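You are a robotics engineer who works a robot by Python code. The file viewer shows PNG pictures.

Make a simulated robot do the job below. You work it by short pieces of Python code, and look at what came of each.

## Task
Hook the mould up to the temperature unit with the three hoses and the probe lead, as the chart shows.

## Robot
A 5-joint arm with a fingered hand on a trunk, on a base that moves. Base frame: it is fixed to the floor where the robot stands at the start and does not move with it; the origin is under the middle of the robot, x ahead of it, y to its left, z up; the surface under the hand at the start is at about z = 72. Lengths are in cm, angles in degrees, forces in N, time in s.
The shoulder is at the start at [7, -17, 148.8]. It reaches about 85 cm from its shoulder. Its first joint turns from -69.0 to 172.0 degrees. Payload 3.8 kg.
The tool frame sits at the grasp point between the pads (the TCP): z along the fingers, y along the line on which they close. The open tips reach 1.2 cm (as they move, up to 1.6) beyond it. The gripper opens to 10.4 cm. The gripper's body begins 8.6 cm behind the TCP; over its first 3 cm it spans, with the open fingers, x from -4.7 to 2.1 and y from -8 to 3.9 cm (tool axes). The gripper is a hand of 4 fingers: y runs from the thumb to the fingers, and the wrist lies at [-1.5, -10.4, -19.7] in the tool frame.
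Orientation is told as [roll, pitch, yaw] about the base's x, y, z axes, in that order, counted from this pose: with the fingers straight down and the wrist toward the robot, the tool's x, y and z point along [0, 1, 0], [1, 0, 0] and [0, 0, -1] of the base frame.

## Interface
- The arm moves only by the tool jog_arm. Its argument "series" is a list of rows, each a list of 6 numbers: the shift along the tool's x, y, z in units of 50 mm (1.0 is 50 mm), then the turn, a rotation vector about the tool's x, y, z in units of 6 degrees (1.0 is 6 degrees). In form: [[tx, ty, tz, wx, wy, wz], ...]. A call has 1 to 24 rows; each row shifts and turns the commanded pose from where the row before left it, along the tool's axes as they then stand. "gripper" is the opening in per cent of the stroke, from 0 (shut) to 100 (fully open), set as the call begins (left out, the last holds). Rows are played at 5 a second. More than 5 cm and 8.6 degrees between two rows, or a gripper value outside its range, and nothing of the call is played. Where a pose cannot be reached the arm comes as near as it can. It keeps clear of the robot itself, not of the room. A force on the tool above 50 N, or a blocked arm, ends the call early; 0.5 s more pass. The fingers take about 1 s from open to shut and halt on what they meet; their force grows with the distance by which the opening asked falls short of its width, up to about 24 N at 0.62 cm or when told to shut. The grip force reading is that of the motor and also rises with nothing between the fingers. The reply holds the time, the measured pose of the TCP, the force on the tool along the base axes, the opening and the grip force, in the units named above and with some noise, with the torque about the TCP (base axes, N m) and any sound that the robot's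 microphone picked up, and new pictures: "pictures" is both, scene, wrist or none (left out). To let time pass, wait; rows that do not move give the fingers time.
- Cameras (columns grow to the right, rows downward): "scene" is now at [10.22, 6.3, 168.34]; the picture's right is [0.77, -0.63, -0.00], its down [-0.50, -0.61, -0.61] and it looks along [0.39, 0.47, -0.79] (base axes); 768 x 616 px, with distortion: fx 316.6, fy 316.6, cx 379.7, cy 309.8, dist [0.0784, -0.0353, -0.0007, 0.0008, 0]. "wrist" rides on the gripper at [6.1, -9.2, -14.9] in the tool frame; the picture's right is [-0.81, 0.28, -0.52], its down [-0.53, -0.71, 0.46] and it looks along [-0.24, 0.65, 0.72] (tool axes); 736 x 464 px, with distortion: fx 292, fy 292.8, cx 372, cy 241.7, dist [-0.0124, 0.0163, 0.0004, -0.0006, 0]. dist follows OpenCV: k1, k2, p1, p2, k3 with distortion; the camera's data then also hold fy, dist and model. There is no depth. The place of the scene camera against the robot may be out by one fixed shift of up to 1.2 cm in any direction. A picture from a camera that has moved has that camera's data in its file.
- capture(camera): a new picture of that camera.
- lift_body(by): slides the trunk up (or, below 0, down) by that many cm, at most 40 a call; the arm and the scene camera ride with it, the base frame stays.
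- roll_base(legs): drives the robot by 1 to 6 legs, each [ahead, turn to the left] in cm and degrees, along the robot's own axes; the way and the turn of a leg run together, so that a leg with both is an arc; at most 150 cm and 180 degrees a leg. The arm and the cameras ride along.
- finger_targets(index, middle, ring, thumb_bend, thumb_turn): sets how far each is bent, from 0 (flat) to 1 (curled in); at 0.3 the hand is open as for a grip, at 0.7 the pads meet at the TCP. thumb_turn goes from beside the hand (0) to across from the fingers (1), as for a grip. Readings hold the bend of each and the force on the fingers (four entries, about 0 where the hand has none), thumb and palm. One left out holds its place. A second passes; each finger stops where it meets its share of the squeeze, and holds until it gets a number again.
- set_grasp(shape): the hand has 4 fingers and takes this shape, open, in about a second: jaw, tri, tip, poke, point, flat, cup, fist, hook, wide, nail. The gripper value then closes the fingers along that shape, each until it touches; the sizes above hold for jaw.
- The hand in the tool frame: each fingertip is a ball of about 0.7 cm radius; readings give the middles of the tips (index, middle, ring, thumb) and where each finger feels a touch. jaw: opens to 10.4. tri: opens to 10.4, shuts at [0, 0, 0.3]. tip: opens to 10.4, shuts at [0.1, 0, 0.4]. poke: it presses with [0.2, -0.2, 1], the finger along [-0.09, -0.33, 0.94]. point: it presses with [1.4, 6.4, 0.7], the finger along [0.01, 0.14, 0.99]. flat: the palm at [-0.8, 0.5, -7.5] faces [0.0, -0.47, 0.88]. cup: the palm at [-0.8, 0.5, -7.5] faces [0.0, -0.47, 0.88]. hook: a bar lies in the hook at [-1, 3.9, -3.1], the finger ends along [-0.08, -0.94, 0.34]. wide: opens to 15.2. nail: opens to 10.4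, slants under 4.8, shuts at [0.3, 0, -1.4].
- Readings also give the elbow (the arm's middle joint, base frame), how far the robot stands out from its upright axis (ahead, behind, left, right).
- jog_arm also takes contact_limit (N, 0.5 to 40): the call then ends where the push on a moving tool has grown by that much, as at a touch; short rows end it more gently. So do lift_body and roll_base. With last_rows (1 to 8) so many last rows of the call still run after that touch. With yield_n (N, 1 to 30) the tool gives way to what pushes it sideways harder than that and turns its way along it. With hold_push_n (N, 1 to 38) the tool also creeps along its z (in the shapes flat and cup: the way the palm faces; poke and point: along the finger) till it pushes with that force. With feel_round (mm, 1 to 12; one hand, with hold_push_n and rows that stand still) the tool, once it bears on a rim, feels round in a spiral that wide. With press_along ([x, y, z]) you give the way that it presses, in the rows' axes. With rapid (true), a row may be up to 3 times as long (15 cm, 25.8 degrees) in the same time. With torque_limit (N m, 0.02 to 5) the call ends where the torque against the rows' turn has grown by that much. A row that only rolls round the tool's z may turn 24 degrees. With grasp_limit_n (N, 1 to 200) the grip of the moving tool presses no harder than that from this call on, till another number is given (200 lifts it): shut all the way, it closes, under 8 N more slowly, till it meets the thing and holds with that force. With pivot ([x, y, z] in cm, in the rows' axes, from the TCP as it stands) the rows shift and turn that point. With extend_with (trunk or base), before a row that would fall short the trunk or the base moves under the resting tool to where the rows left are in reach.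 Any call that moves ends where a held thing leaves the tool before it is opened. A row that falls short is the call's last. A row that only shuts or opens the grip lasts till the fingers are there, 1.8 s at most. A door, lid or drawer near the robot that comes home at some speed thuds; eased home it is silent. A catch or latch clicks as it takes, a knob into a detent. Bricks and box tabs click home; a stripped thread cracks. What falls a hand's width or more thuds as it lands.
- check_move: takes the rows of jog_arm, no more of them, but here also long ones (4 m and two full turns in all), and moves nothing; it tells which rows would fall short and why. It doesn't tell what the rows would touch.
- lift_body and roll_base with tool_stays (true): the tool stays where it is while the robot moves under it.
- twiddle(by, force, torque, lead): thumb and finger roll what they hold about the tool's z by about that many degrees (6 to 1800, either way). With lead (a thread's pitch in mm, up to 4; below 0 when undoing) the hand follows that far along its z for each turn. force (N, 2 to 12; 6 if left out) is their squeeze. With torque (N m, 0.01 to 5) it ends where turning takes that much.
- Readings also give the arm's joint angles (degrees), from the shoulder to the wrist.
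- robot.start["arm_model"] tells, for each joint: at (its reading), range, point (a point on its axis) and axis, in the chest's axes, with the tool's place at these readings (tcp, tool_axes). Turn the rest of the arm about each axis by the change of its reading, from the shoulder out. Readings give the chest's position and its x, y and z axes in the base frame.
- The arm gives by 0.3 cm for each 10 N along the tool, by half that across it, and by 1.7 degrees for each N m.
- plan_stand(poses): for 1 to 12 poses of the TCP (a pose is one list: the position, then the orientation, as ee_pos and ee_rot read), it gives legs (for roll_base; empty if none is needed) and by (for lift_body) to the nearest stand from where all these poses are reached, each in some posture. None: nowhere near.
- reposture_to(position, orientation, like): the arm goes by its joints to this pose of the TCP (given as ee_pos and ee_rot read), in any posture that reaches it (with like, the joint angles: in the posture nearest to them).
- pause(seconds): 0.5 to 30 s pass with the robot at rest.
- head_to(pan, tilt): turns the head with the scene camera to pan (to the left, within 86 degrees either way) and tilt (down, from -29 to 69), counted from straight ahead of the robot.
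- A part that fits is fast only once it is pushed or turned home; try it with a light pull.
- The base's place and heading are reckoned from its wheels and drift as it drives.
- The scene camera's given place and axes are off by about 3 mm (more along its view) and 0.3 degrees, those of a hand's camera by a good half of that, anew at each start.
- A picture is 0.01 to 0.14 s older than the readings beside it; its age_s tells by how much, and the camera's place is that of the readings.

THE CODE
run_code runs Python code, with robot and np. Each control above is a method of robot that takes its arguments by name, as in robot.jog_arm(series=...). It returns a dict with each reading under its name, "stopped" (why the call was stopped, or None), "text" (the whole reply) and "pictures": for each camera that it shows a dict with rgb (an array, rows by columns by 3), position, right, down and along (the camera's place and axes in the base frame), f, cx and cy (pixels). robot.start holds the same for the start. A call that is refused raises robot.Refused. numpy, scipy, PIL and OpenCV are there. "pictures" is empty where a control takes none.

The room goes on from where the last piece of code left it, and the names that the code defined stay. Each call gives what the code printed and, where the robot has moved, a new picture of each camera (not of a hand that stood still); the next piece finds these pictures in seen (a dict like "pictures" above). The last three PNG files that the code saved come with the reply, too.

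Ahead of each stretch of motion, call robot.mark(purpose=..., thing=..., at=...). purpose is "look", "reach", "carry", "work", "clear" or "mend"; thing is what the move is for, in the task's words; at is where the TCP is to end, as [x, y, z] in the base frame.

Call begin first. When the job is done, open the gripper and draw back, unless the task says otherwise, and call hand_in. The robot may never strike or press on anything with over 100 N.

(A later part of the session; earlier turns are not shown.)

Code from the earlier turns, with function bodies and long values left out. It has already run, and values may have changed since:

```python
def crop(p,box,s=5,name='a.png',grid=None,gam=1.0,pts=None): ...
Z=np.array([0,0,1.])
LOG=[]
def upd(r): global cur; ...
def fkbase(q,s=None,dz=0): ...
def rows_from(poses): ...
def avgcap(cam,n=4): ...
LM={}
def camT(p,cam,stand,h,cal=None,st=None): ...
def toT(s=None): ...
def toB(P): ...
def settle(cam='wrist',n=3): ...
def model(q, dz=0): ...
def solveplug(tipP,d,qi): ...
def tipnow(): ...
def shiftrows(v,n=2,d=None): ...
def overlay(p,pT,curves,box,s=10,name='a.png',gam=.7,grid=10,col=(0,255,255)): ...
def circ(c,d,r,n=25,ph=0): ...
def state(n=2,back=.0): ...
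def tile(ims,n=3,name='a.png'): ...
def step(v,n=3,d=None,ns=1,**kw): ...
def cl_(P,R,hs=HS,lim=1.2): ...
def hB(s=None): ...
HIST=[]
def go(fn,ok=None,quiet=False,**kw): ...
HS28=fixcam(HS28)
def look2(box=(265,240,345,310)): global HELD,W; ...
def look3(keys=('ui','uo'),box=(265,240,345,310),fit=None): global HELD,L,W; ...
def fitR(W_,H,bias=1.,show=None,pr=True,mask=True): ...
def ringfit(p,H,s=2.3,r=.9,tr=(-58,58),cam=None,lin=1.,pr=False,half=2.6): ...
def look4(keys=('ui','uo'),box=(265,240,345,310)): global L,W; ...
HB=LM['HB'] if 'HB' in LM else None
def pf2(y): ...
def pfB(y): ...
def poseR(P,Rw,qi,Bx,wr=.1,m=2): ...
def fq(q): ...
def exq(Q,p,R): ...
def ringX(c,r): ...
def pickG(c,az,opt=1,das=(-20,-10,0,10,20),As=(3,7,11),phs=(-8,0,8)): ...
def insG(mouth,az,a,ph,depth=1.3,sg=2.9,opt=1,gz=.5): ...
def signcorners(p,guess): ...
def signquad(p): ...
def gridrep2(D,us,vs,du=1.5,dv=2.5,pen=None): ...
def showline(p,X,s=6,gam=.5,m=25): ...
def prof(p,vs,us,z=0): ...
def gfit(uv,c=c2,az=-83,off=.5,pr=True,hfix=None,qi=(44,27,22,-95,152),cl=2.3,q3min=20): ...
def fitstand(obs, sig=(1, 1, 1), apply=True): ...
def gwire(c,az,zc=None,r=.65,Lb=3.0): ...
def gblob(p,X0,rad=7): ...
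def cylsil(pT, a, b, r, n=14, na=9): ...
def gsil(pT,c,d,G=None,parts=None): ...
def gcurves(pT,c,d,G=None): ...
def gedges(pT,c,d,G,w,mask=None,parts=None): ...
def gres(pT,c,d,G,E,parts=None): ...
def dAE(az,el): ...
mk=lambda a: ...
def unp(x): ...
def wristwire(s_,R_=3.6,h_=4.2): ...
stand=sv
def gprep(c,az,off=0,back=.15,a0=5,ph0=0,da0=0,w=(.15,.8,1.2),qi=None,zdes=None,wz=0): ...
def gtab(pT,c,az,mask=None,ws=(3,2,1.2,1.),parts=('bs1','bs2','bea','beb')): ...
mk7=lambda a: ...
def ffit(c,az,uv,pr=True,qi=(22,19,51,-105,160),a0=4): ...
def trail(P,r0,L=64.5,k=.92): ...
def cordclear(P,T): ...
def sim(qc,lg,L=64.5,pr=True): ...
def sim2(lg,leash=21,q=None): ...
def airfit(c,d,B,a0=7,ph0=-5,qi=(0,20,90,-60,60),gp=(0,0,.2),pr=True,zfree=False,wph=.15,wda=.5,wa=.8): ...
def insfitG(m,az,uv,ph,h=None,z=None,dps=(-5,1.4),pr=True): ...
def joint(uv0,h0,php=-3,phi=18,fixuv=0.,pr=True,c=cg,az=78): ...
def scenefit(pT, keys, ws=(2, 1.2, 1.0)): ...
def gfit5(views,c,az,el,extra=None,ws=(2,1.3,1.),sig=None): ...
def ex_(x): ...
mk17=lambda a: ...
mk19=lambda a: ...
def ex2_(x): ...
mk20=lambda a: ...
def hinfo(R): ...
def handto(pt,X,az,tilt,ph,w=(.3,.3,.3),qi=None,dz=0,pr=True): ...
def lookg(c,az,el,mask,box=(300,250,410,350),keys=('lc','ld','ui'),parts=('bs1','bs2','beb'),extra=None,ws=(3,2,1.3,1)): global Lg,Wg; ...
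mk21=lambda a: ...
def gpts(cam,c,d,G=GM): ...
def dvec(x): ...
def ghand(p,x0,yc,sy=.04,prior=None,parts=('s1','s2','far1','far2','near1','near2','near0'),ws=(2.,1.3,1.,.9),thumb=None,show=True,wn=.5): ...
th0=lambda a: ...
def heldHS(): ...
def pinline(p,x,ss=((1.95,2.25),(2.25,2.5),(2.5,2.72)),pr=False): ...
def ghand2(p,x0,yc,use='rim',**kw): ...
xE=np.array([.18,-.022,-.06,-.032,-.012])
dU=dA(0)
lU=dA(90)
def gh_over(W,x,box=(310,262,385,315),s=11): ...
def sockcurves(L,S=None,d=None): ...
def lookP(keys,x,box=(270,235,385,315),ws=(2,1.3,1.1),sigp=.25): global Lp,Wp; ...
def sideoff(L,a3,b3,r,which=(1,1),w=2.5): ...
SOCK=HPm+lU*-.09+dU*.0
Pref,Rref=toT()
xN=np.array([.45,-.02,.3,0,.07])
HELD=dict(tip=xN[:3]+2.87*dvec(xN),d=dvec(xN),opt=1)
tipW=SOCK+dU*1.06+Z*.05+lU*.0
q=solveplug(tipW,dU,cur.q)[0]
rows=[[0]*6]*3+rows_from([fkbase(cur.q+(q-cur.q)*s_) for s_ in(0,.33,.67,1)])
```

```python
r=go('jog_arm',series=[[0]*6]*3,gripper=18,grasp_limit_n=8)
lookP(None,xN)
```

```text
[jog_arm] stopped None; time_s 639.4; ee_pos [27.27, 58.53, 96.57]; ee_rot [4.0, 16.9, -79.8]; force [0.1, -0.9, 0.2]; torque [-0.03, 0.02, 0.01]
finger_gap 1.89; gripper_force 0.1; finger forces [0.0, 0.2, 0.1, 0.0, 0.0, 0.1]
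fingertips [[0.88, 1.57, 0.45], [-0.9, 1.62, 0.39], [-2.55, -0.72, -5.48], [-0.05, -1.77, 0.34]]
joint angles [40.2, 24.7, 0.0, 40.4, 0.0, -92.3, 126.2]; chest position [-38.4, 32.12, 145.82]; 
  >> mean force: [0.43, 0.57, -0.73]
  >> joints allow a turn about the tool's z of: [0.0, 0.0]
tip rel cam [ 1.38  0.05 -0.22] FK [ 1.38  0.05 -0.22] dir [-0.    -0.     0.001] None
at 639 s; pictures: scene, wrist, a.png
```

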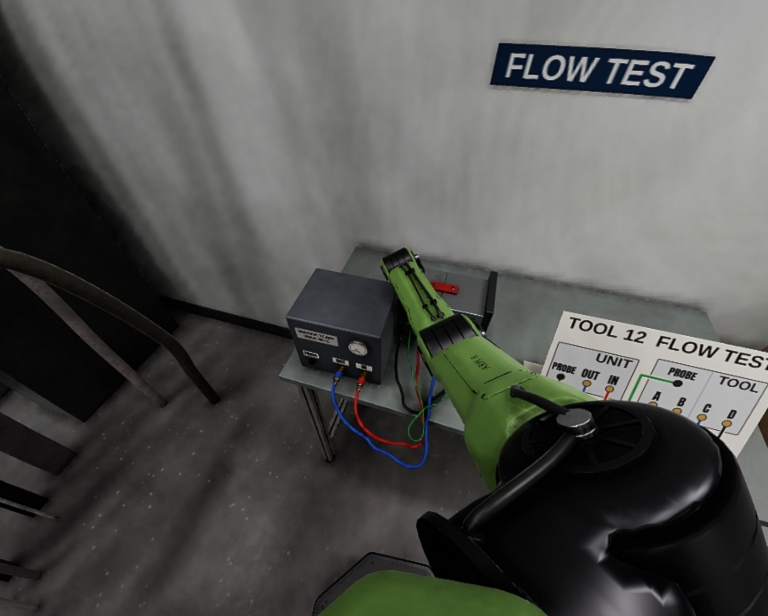

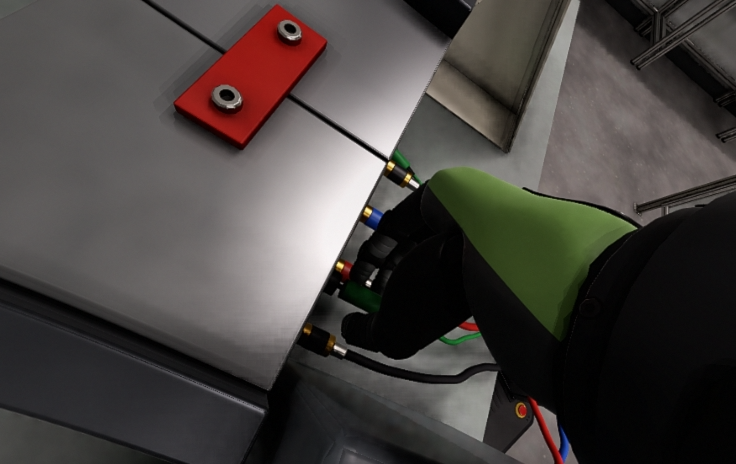

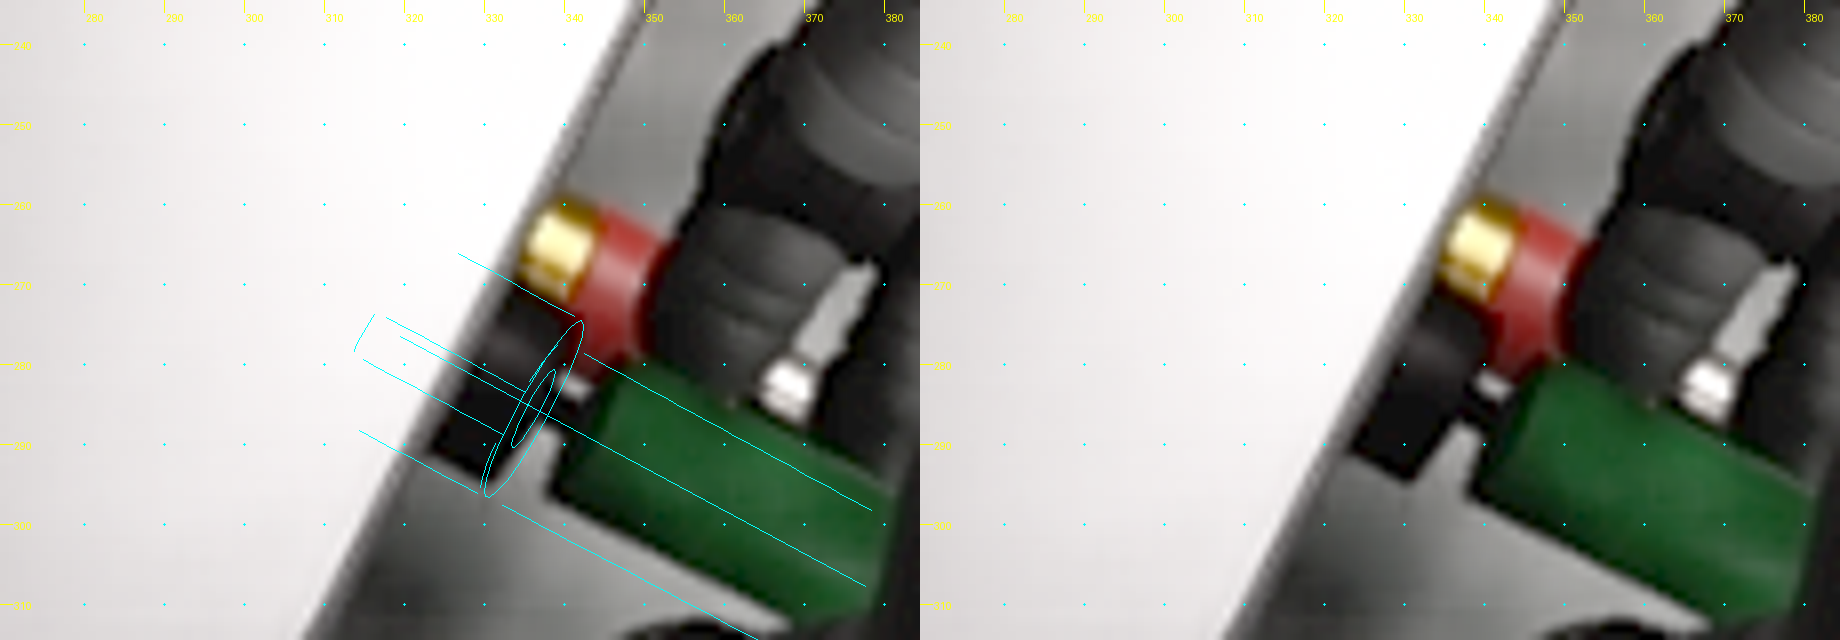

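```python
import inspect
print(HELD, xN, SOCK, stand)
print(cur.r['text'])
Wp=settle('wrist',16);S0=avgcap('scene',6)
from PIL import Image
Image.fromarray(Wp['rgb'].astype(np.uint8)).save('w_now.png');Image.fromarray(S0['rgb'].astype(np.uint8)).save('s_now.png')
```

```text
{'tip': array([ 3.313, -0.02 ,  0.501]), 'd': array([0.998, 0.   , 0.07 ]), 'opt': 1} [ 0.45 -0.02  0.3   0.    0.07] [39.8  54.62 96.48] 29
time_s: 639.4
ee_pos: [27.27, 58.53, 96.57]
ee_rot: [4.0, 16.9, -79.8]
force: [0.1, -0.9, 0.2]
mean force: [0.43, 0.57, -0.73]
torque: [-0.03, 0.02, 0.01]
finger_gap: 1.89
gripper_force: 0.1
shape: tri
bend: [0.63, 0.63, 0.95, 0.63, 1.0]
finger forces: [0.0, 0.2, 0.1, 0.0, 0.0, 0.1]
fingertips: [[0.88, 1.57, 0.45], [-0.9, 1.62, 0.39], [-2.55, -0.72, -5.48], [-0.05, -1.77, 0.34]]
joint angles: [40.2, 24.7, 0.0, 40.4, 0.0, -92.3, 126.2]
elbow: [2.38, 43.87, 124.09]
joints allow a turn about the tool's z of: [0.0, 0.0]
trunk travel left (down, up): [-91.0, 3.0]
robot x, y, heading: [-38.37, 32.32, 62.5]
stands out: [62.8, 27.2, 30.9, 51.0]
chest position: [-38.4, 32.12, 145.82]
chest axes: [[0.4628, 0.8864, -0.0001], [-0.8864, 0.4628, 0.0003], [0.0003, 0.0, 1.0]]
head pan, tilt: [-34.9, 48.1]
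at 639 s; pictures: w_now.png, s_now.png
```

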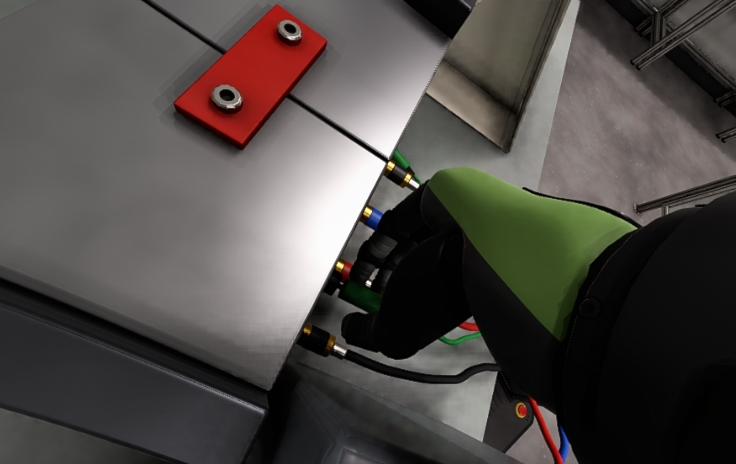

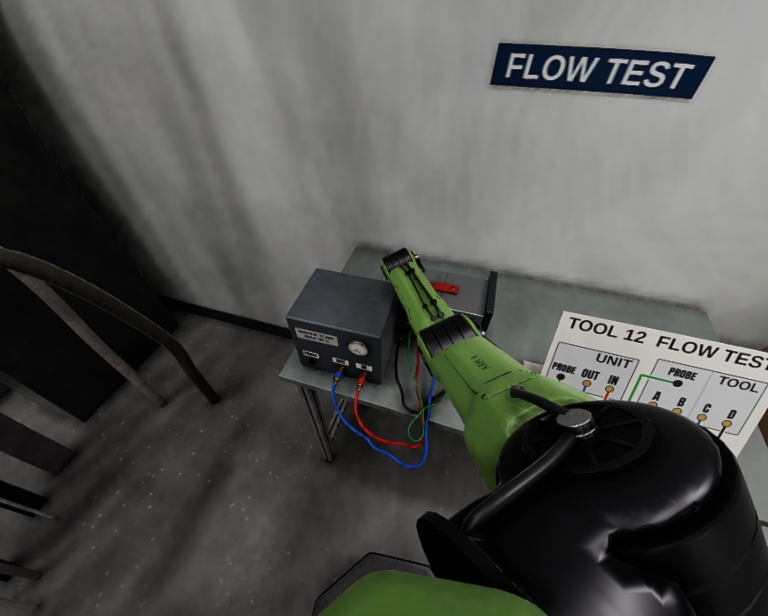

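```python
WT=camT(Wp,'wrist',stand,hB());P,R=toT();WT['P'],WT['R']=P,R
def plugcurves(L,tip,d):
    c=tip-2.87*d;S_=cylsil(L,c-1.5*d,c+1.5*d,.65);return [S_['s1'],S_['s2'],circ(c+1.5*d,d,.65),circ(c-1.5*d,d,.65)]
box=(300,255,400,335)
tile([overlay(WT,WT,sockcurves(WT)+plugcurves(WT,SOCK+dU*.9,dU),np.array(box),8,None,gam=.5),crop(Wp,box,8,None,10,.5)],2)
print(P,R.round(3), R.T@(SOCK+dU*(.9-2.87)-P))
for h in HIST[-12:]: print(h[0].round(1),h[1].round(2),(h[2]-Pref).round(2),h[4][[0,1,3]].round(2).tolist())
```

```text
[37.836 54.579 96.513] [[ 0.997  0.     0.071]
 [-0.02  -0.958  0.287]
 [ 0.068 -0.288 -0.955]] [-0.009 -0.03   0.043]
[-4.7 -0.7 -0.5] [ 0.02 -0.02  0.01] [-20.2    8.32  -5.45] [[0.8, 1.06, 0.48], [-1.01, 0.78, 0.39], [-0.11, -1.5, 0.31]]
[-4.3 -1.2 -0.3] [ 0.02 -0.   -0.  ] [-19.64   8.09  -5.03] [[0.8, 1.13, 0.38], [-1.01, 0.78, 0.39], [-0.08, -1.52, 0.3]]
[-7.1 -1.8  1. ] [ 0.01  0.02 -0.02] [-19.31   8.32  -5.38] [[0.8, 1.13, 0.38], [-1.01, 0.78, 0.39], [-0.08, -1.52, 0.3]]
[-16.8  -3.4   0.5] [ 0.01  0.06 -0.04] [-19.1    8.2   -5.34] [[0.8, 1.13, 0.38], [-1.01, 0.78, 0.39], [-0.08, -1.59, 0.3]]
[-19.8  -5.7   1. ] [ 0.01  0.1  -0.05] [-18.47   8.25  -5.29] [[0.98, 0.93, 0.44], [-1.01, 0.78, 0.39], [-0.23, -1.52, 0.32]]
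[ 3.9 -4.4  1. ] [-0.05  0.05  0.1 ] [-18.54   8.27  -5.16] [[0.97, 1.16, 0.4], [-0.88, 0.88, 0.35], [-0.06, -1.39, 0.32]]
[-5.1 -0.5 -0.7] [ 0.02 -0.    0.05] [-0.18 -3.44 -6.68] [[0.81, 1.2, 0.48], [-0.82, 0.82, 0.52], [-0.06, -1.51, 0.31]]
[-17.7  -2.1   1.2] [-0.05  0.05 -0.09] [ 0.39 -3.44 -6.61] [[0.93, 1.13, 0.41], [-0.89, 0.94, 0.58], [-0.12, -1.5, 0.29]]
[-24.1  -4.    1.8] [-0.04  0.16 -0.07] [ 0.56 -3.41 -6.78] [[0.93, 1.13, 0.41], [-0.89, 0.94, 0.58], [-0.39, -1.5, 0.26]]
[-17.8  -5.3  -0.4] [-0.01  0.1  -0.08] [ 1.2  -3.32 -6.63] [[0.9, 1.16, 0.36], [-0.89, 0.94, 0.58], [-0.27, -1.5, 0.3]]
[ 2.2 -2.3 -2.8] [-0.   -0.05  0.03] [ 0.95 -3.2  -6.54] [[0.92, 1.28, 0.5], [-0.81, 0.93, 0.5], [0.04, -1.41, 0.35]]
[-1.3  0.3 -0.3] [-0.   -0.01 -0.  ] [ 0.9   0.14 -0.15] [[0.9, 0.95, 0.44], [-0.97, 1.12, 0.37], [-0.13, -1.09, 0.38]]
at 639 s; pictures: a.png
```

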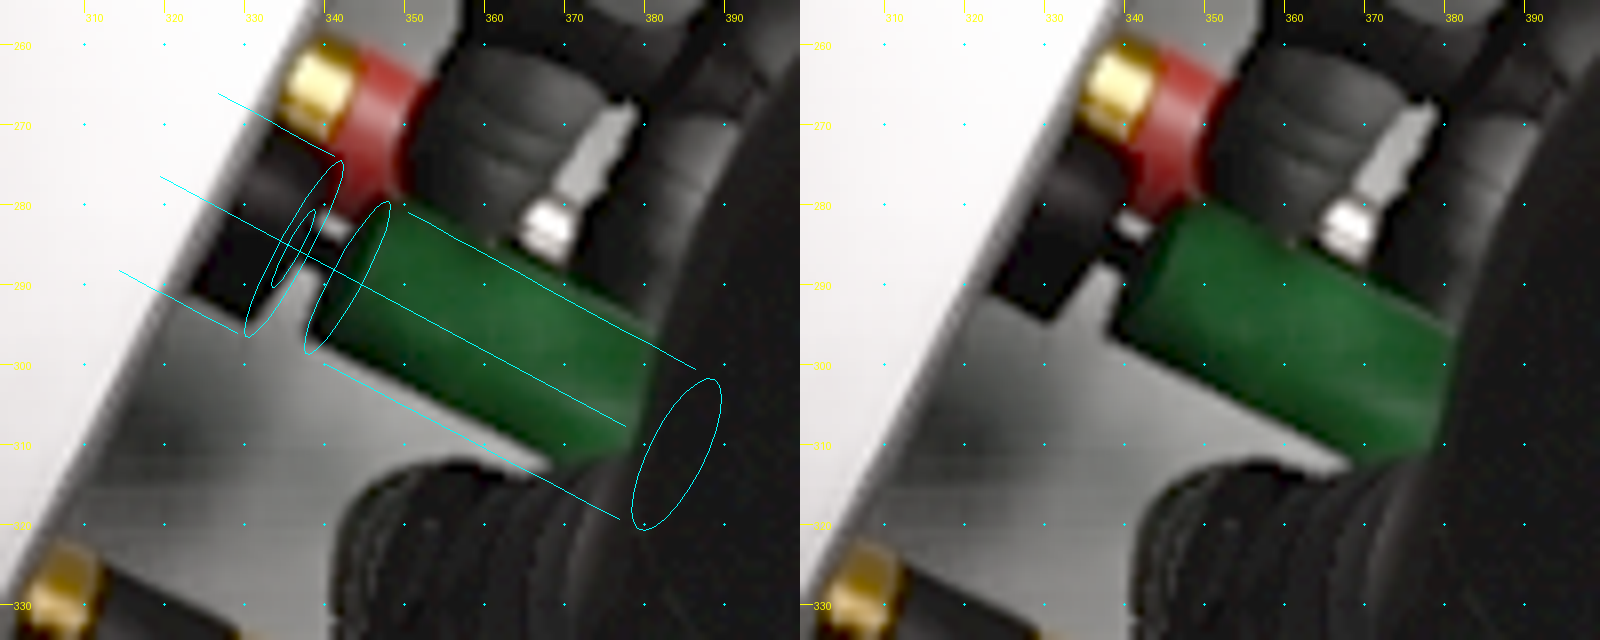

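```python
tg=SOCK+dU*.9+Z*.05-lU*.04
q1,e,ph=solveplug(tg,dU,cur.q);print(q1,e,ph)
rows=rows_from([fkbase(cur.q),fkbase(q1)])
Pend=toB(tg-toT()[1]@HELD['tip'])
robot.mark(purpose='work',thing='green probe plug, press home in the tool PROBE socket',at=[float(x) for x in Pend])
go('jog_arm',series=rows+[[0]*6],quiet=True)
print((tipnow()[0]-SOCK).round(2))
go('jog_arm',series=[[0]*6]*3,gripper=0,grasp_limit_n=20,quiet=True)
state(1);print(cur.r['finger_gap'],cur.r['gripper_force'],(tipnow()[0]-SOCK).round(2))
Wp=settle('wrist',10);WT=camT(Wp,'wrist',stand,hB());WT['P'],WT['R']=toT()
tile([overlay(WT,WT,sockcurves(WT)+plugcurves(WT,SOCK+dU*.9,dU),np.array(box),8,None,gam=.5),crop(Wp,box,8,None,10,.5)],2)
```

```text
[ 38.867  24.629  43.373 -94.376 126.551] 6.120207985343034e-14 16.232730370682077
[ 0.6  -0.07  0.34]
F [ 0.5  0.5 -0.1] M [-0.02  0.    0.01] dTCP [ 0.95 -0.16  0.55] rot [ 1.4 -5.5  0.5] 
   tips [[0.83, 1.09, 0.45], [-1.03, 0.99, 0.45], [-0.07, -1.22, 0.27]] ff [ 9.3  8.2  0.   0.  18.3  0.1] touch [[0.82, 0.67, 0.37], [-0.8, 0.59, 0.31], None, [-0.03, -0.62, 0.34]]
0.72 20.4 [ 0.65 -0.06  0.28]
at 642 s; pictures: scene, wrist, a.png
```

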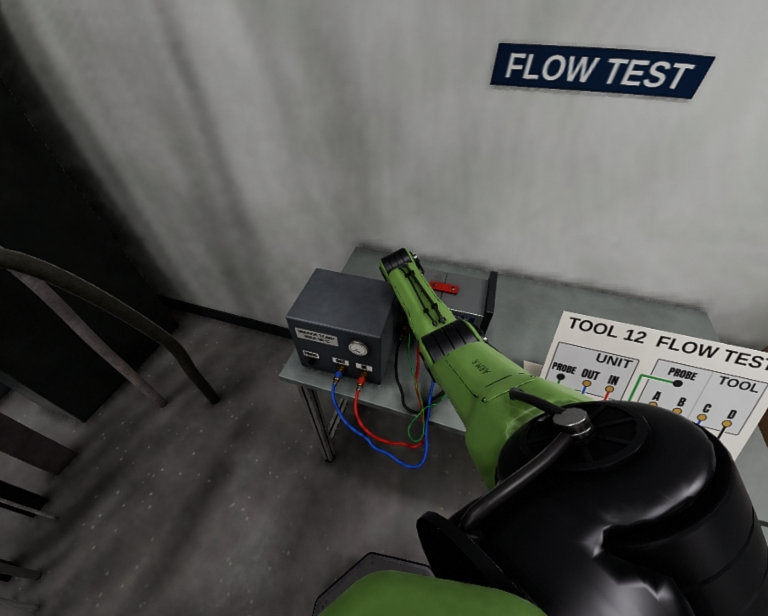

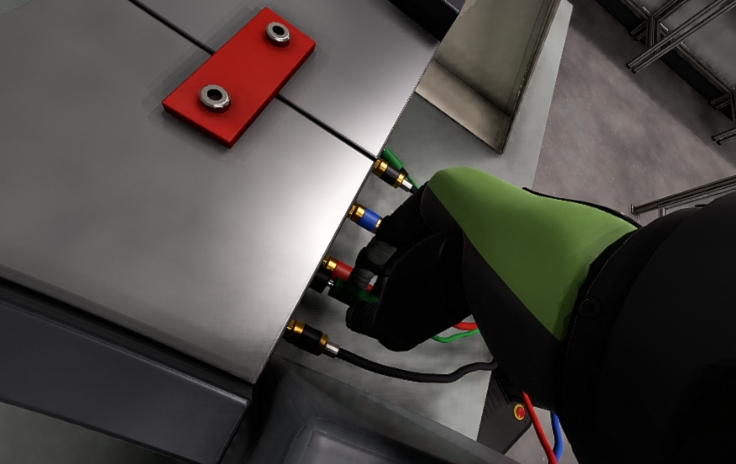

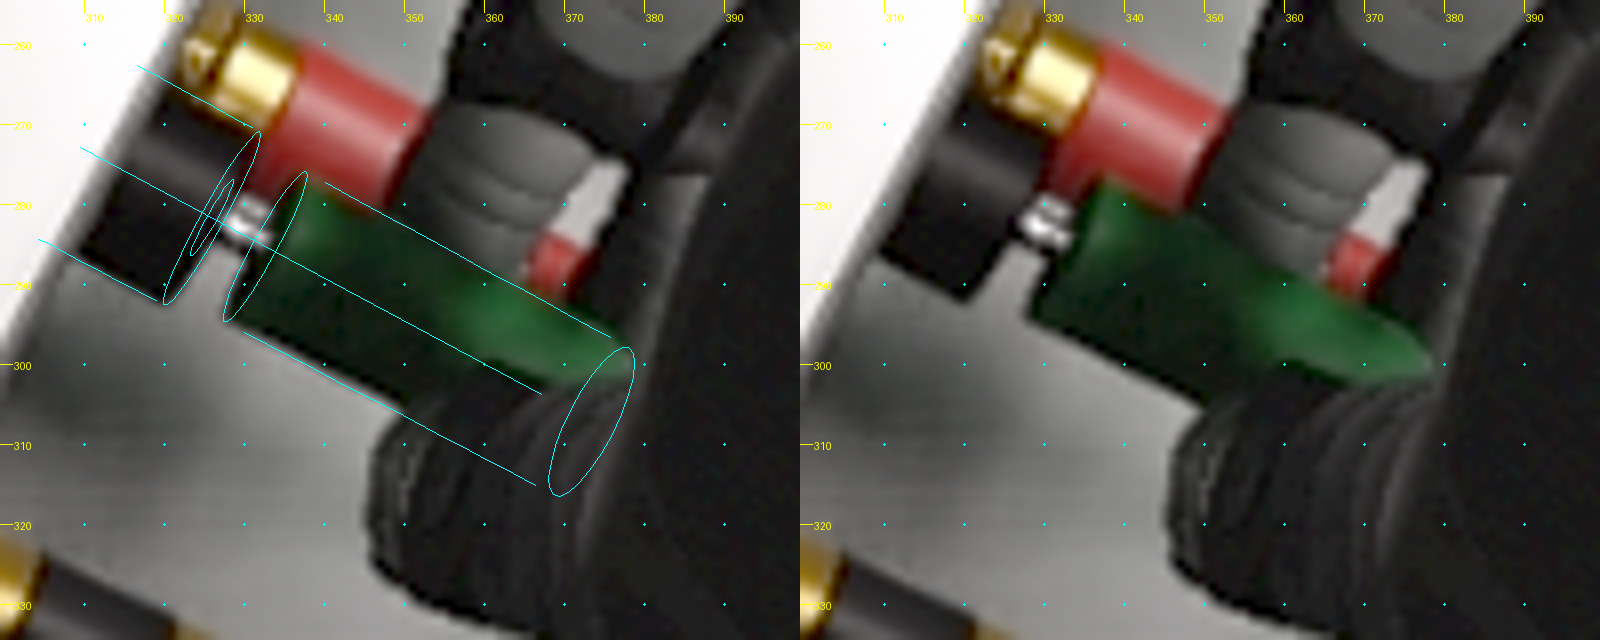

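```python
n0=len(LOG)
F,M=step(dU*.6-Z*.05,4,contact_limit=16)
print((tipnow()[0]-SOCK).round(2),[l.r.get('heard') for l in LOG[n0:]],[l.r['force'] for l in LOG[n0:]])
Wp=settle('wrist',10);WT=camT(Wp,'wrist',stand,hB());WT['P'],WT['R']=toT()
tile([overlay(WT,WT,sockcurves(WT)+plugcurves(WT,SOCK+dU*.9,dU),np.array(box),8,None,gam=.5),crop(Wp,box,8,None,10,.5)],2)
```

```text
F [-9.7 -1.   0.1] M [-0.    0.   -0.05] dTCP [ 1.1  -0.32  0.35] rot [ 1.4 -4.8  0.5] 
   tips [[0.83, 1.09, 0.45], [-1.03, 0.99, 0.45], [-0.14, -1.05, 0.26]] ff [ 9.7 11.3  0.1  0.  18.4  0.1] touch [[0.81, 0.59, 0.35], [-0.88, 0.56, 0.33], None, [-0.11, -0.62, 0.26]]
[ 0.81 -0.22  0.04] [None, None] [[-9.1, -2.3, 0.4], [-8.8, -3.2, 0.0]]
at 644 s; pictures: scene, wrist, a.png
```

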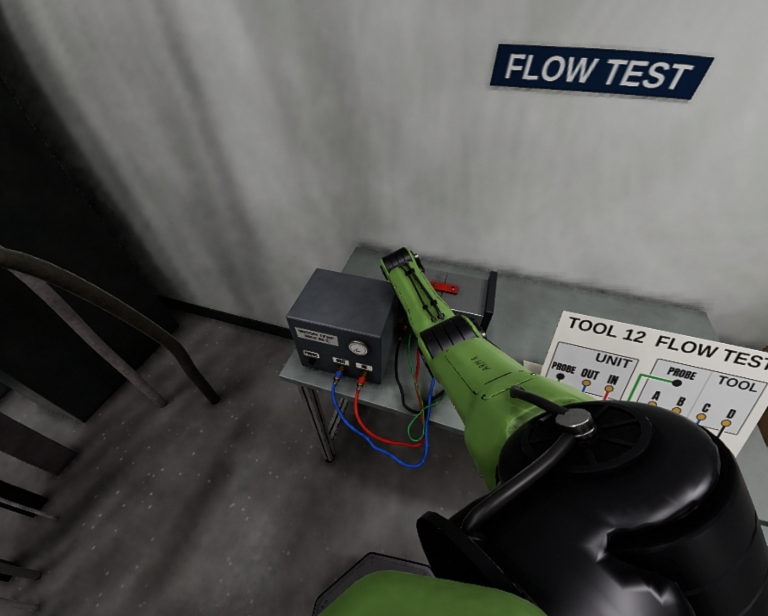

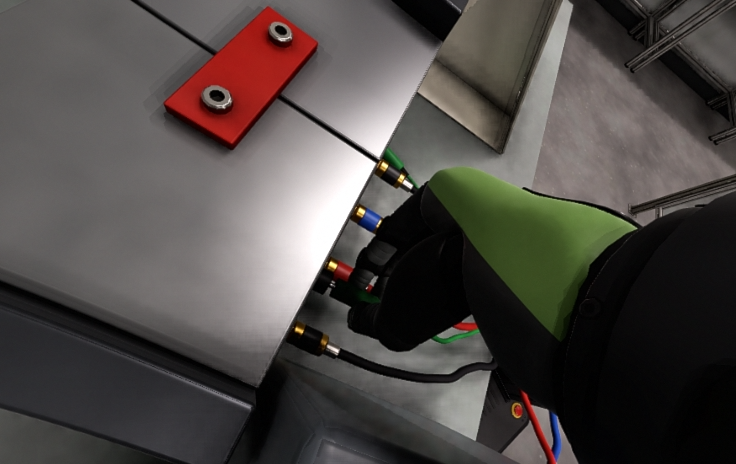

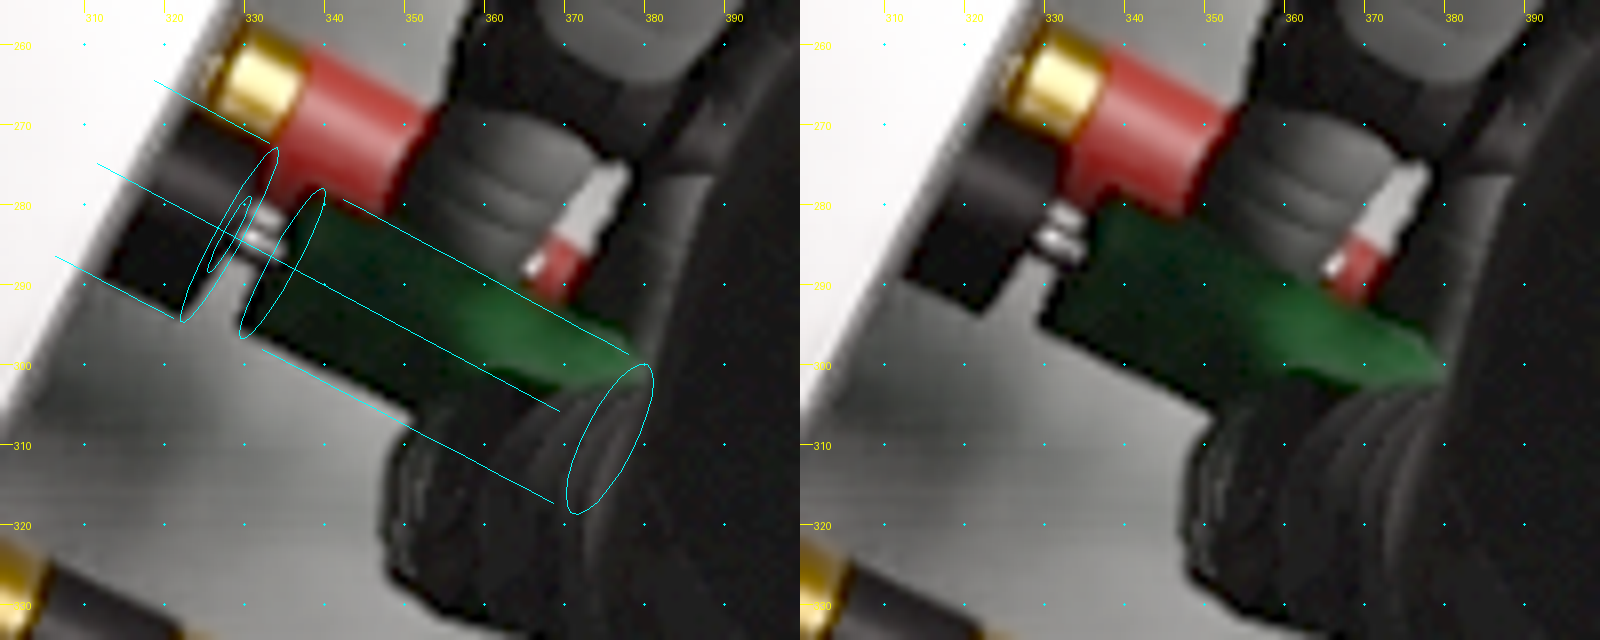

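```python
n0=len(LOG)
F,M=step(dU*.55+Z*.06,4,contact_limit=14)
print((tipnow()[0]-SOCK).round(2),[l.r.get('heard') for l in LOG[n0:]],[l.r['force'] for l in LOG[n0:]])
Wp=settle('wrist',10);WT=camT(Wp,'wrist',stand,hB());WT['P'],WT['R']=toT()
tile([overlay(WT,WT,sockcurves(WT)+plugcurves(WT,SOCK+dU*.9,dU),np.array(box),8,None,gam=.5),crop(Wp,box,8,None,10,.5)],2)
```

```text
>> heard: snap
F [-12.5  -0.6   0. ] M [ 0.01  0.04 -0.08] dTCP [ 1.59 -0.22  0.49] rot [ 1.7 -4.7  0.5] 
   tips [[0.83, 1.09, 0.45], [-1.03, 0.99, 0.45], [-0.11, -1.14, 0.23]] ff [ 9.9 11.9  0.   0.1 18.7  0. ] touch [[0.71, 0.64, 0.38], [-0.82, 0.61, 0.4], None, [-0.13, -0.64, 0.2]]
[ 1.29 -0.12  0.18] ['snap', None] [[-11.3, -3.6, -0.1], [-12.9, -3.7, 0.1]]
at 645 s; pictures: scene, wrist, a.png
```

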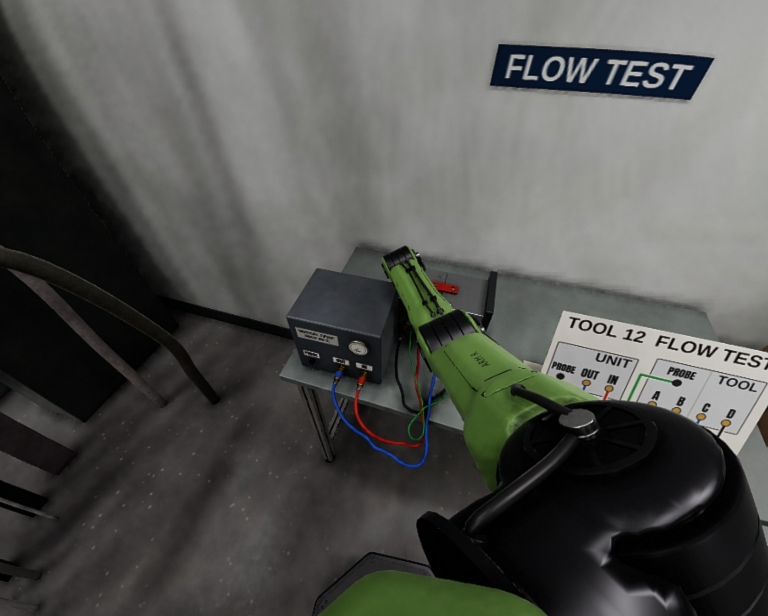

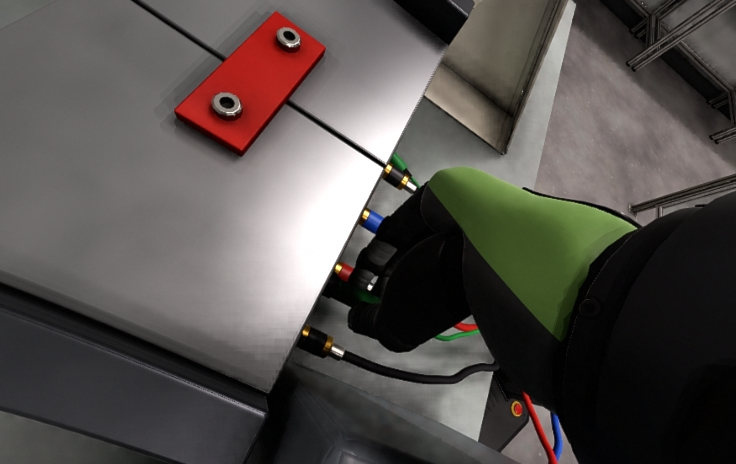

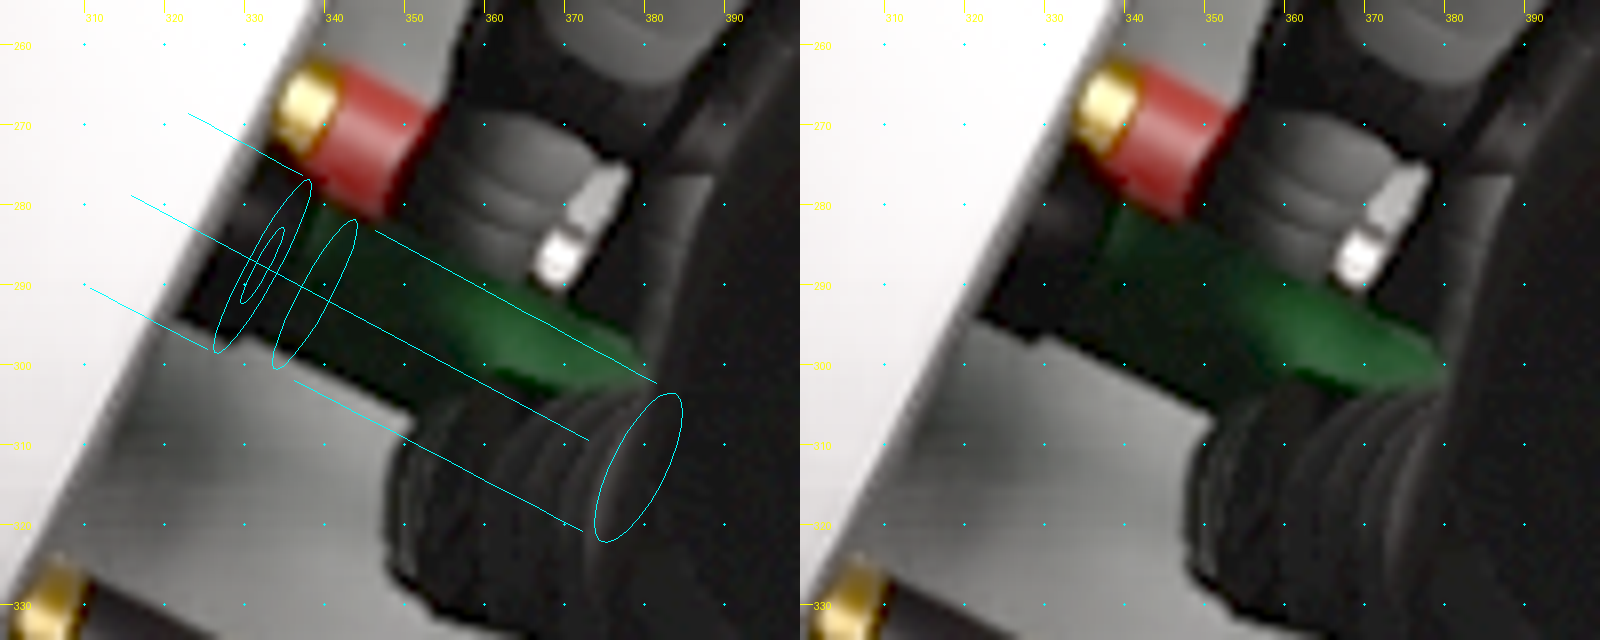

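```python
n0=len(LOG)
F,M=step(-dU*.7,3)
print((tipnow()[0]-SOCK).round(2),[l.r.get('heard') for l in LOG[n0:]],[l.r['force'] for l in LOG[n0:]])
Wp=settle('wrist',10);WT=camT(Wp,'wrist',stand,hB());WT['P'],WT['R']=toT()
tile([overlay(WT,WT,sockcurves(WT)+plugcurves(WT,SOCK+dU*1.37,dU),np.array(box),8,None,gam=.5),crop(Wp,box,8,None,10,.5)],2)
```

```text
F [-1.9  0.2 -0.2] M [-0.   -0.03 -0.01] dTCP [ 1.48 -0.25  0.53] rot [ 1.5 -5.   0.4] 
   tips [[0.83, 1.09, 0.45], [-1.03, 0.99, 0.45], [-0.01, -1.08, 0.27]] ff [10.1  8.6  0.   0.  18.3  0.1] touch [[0.8, 0.61, 0.44], [-0.76, 0.66, 0.32], None, [-0.04, -0.55, 0.25]]
[ 1.19 -0.15  0.23] [None, None] [[-1.8, 0.4, 0.0], [-2.5, -0.2, 0.1]]
at 647 s; pictures: scene, wrist, a.png
```

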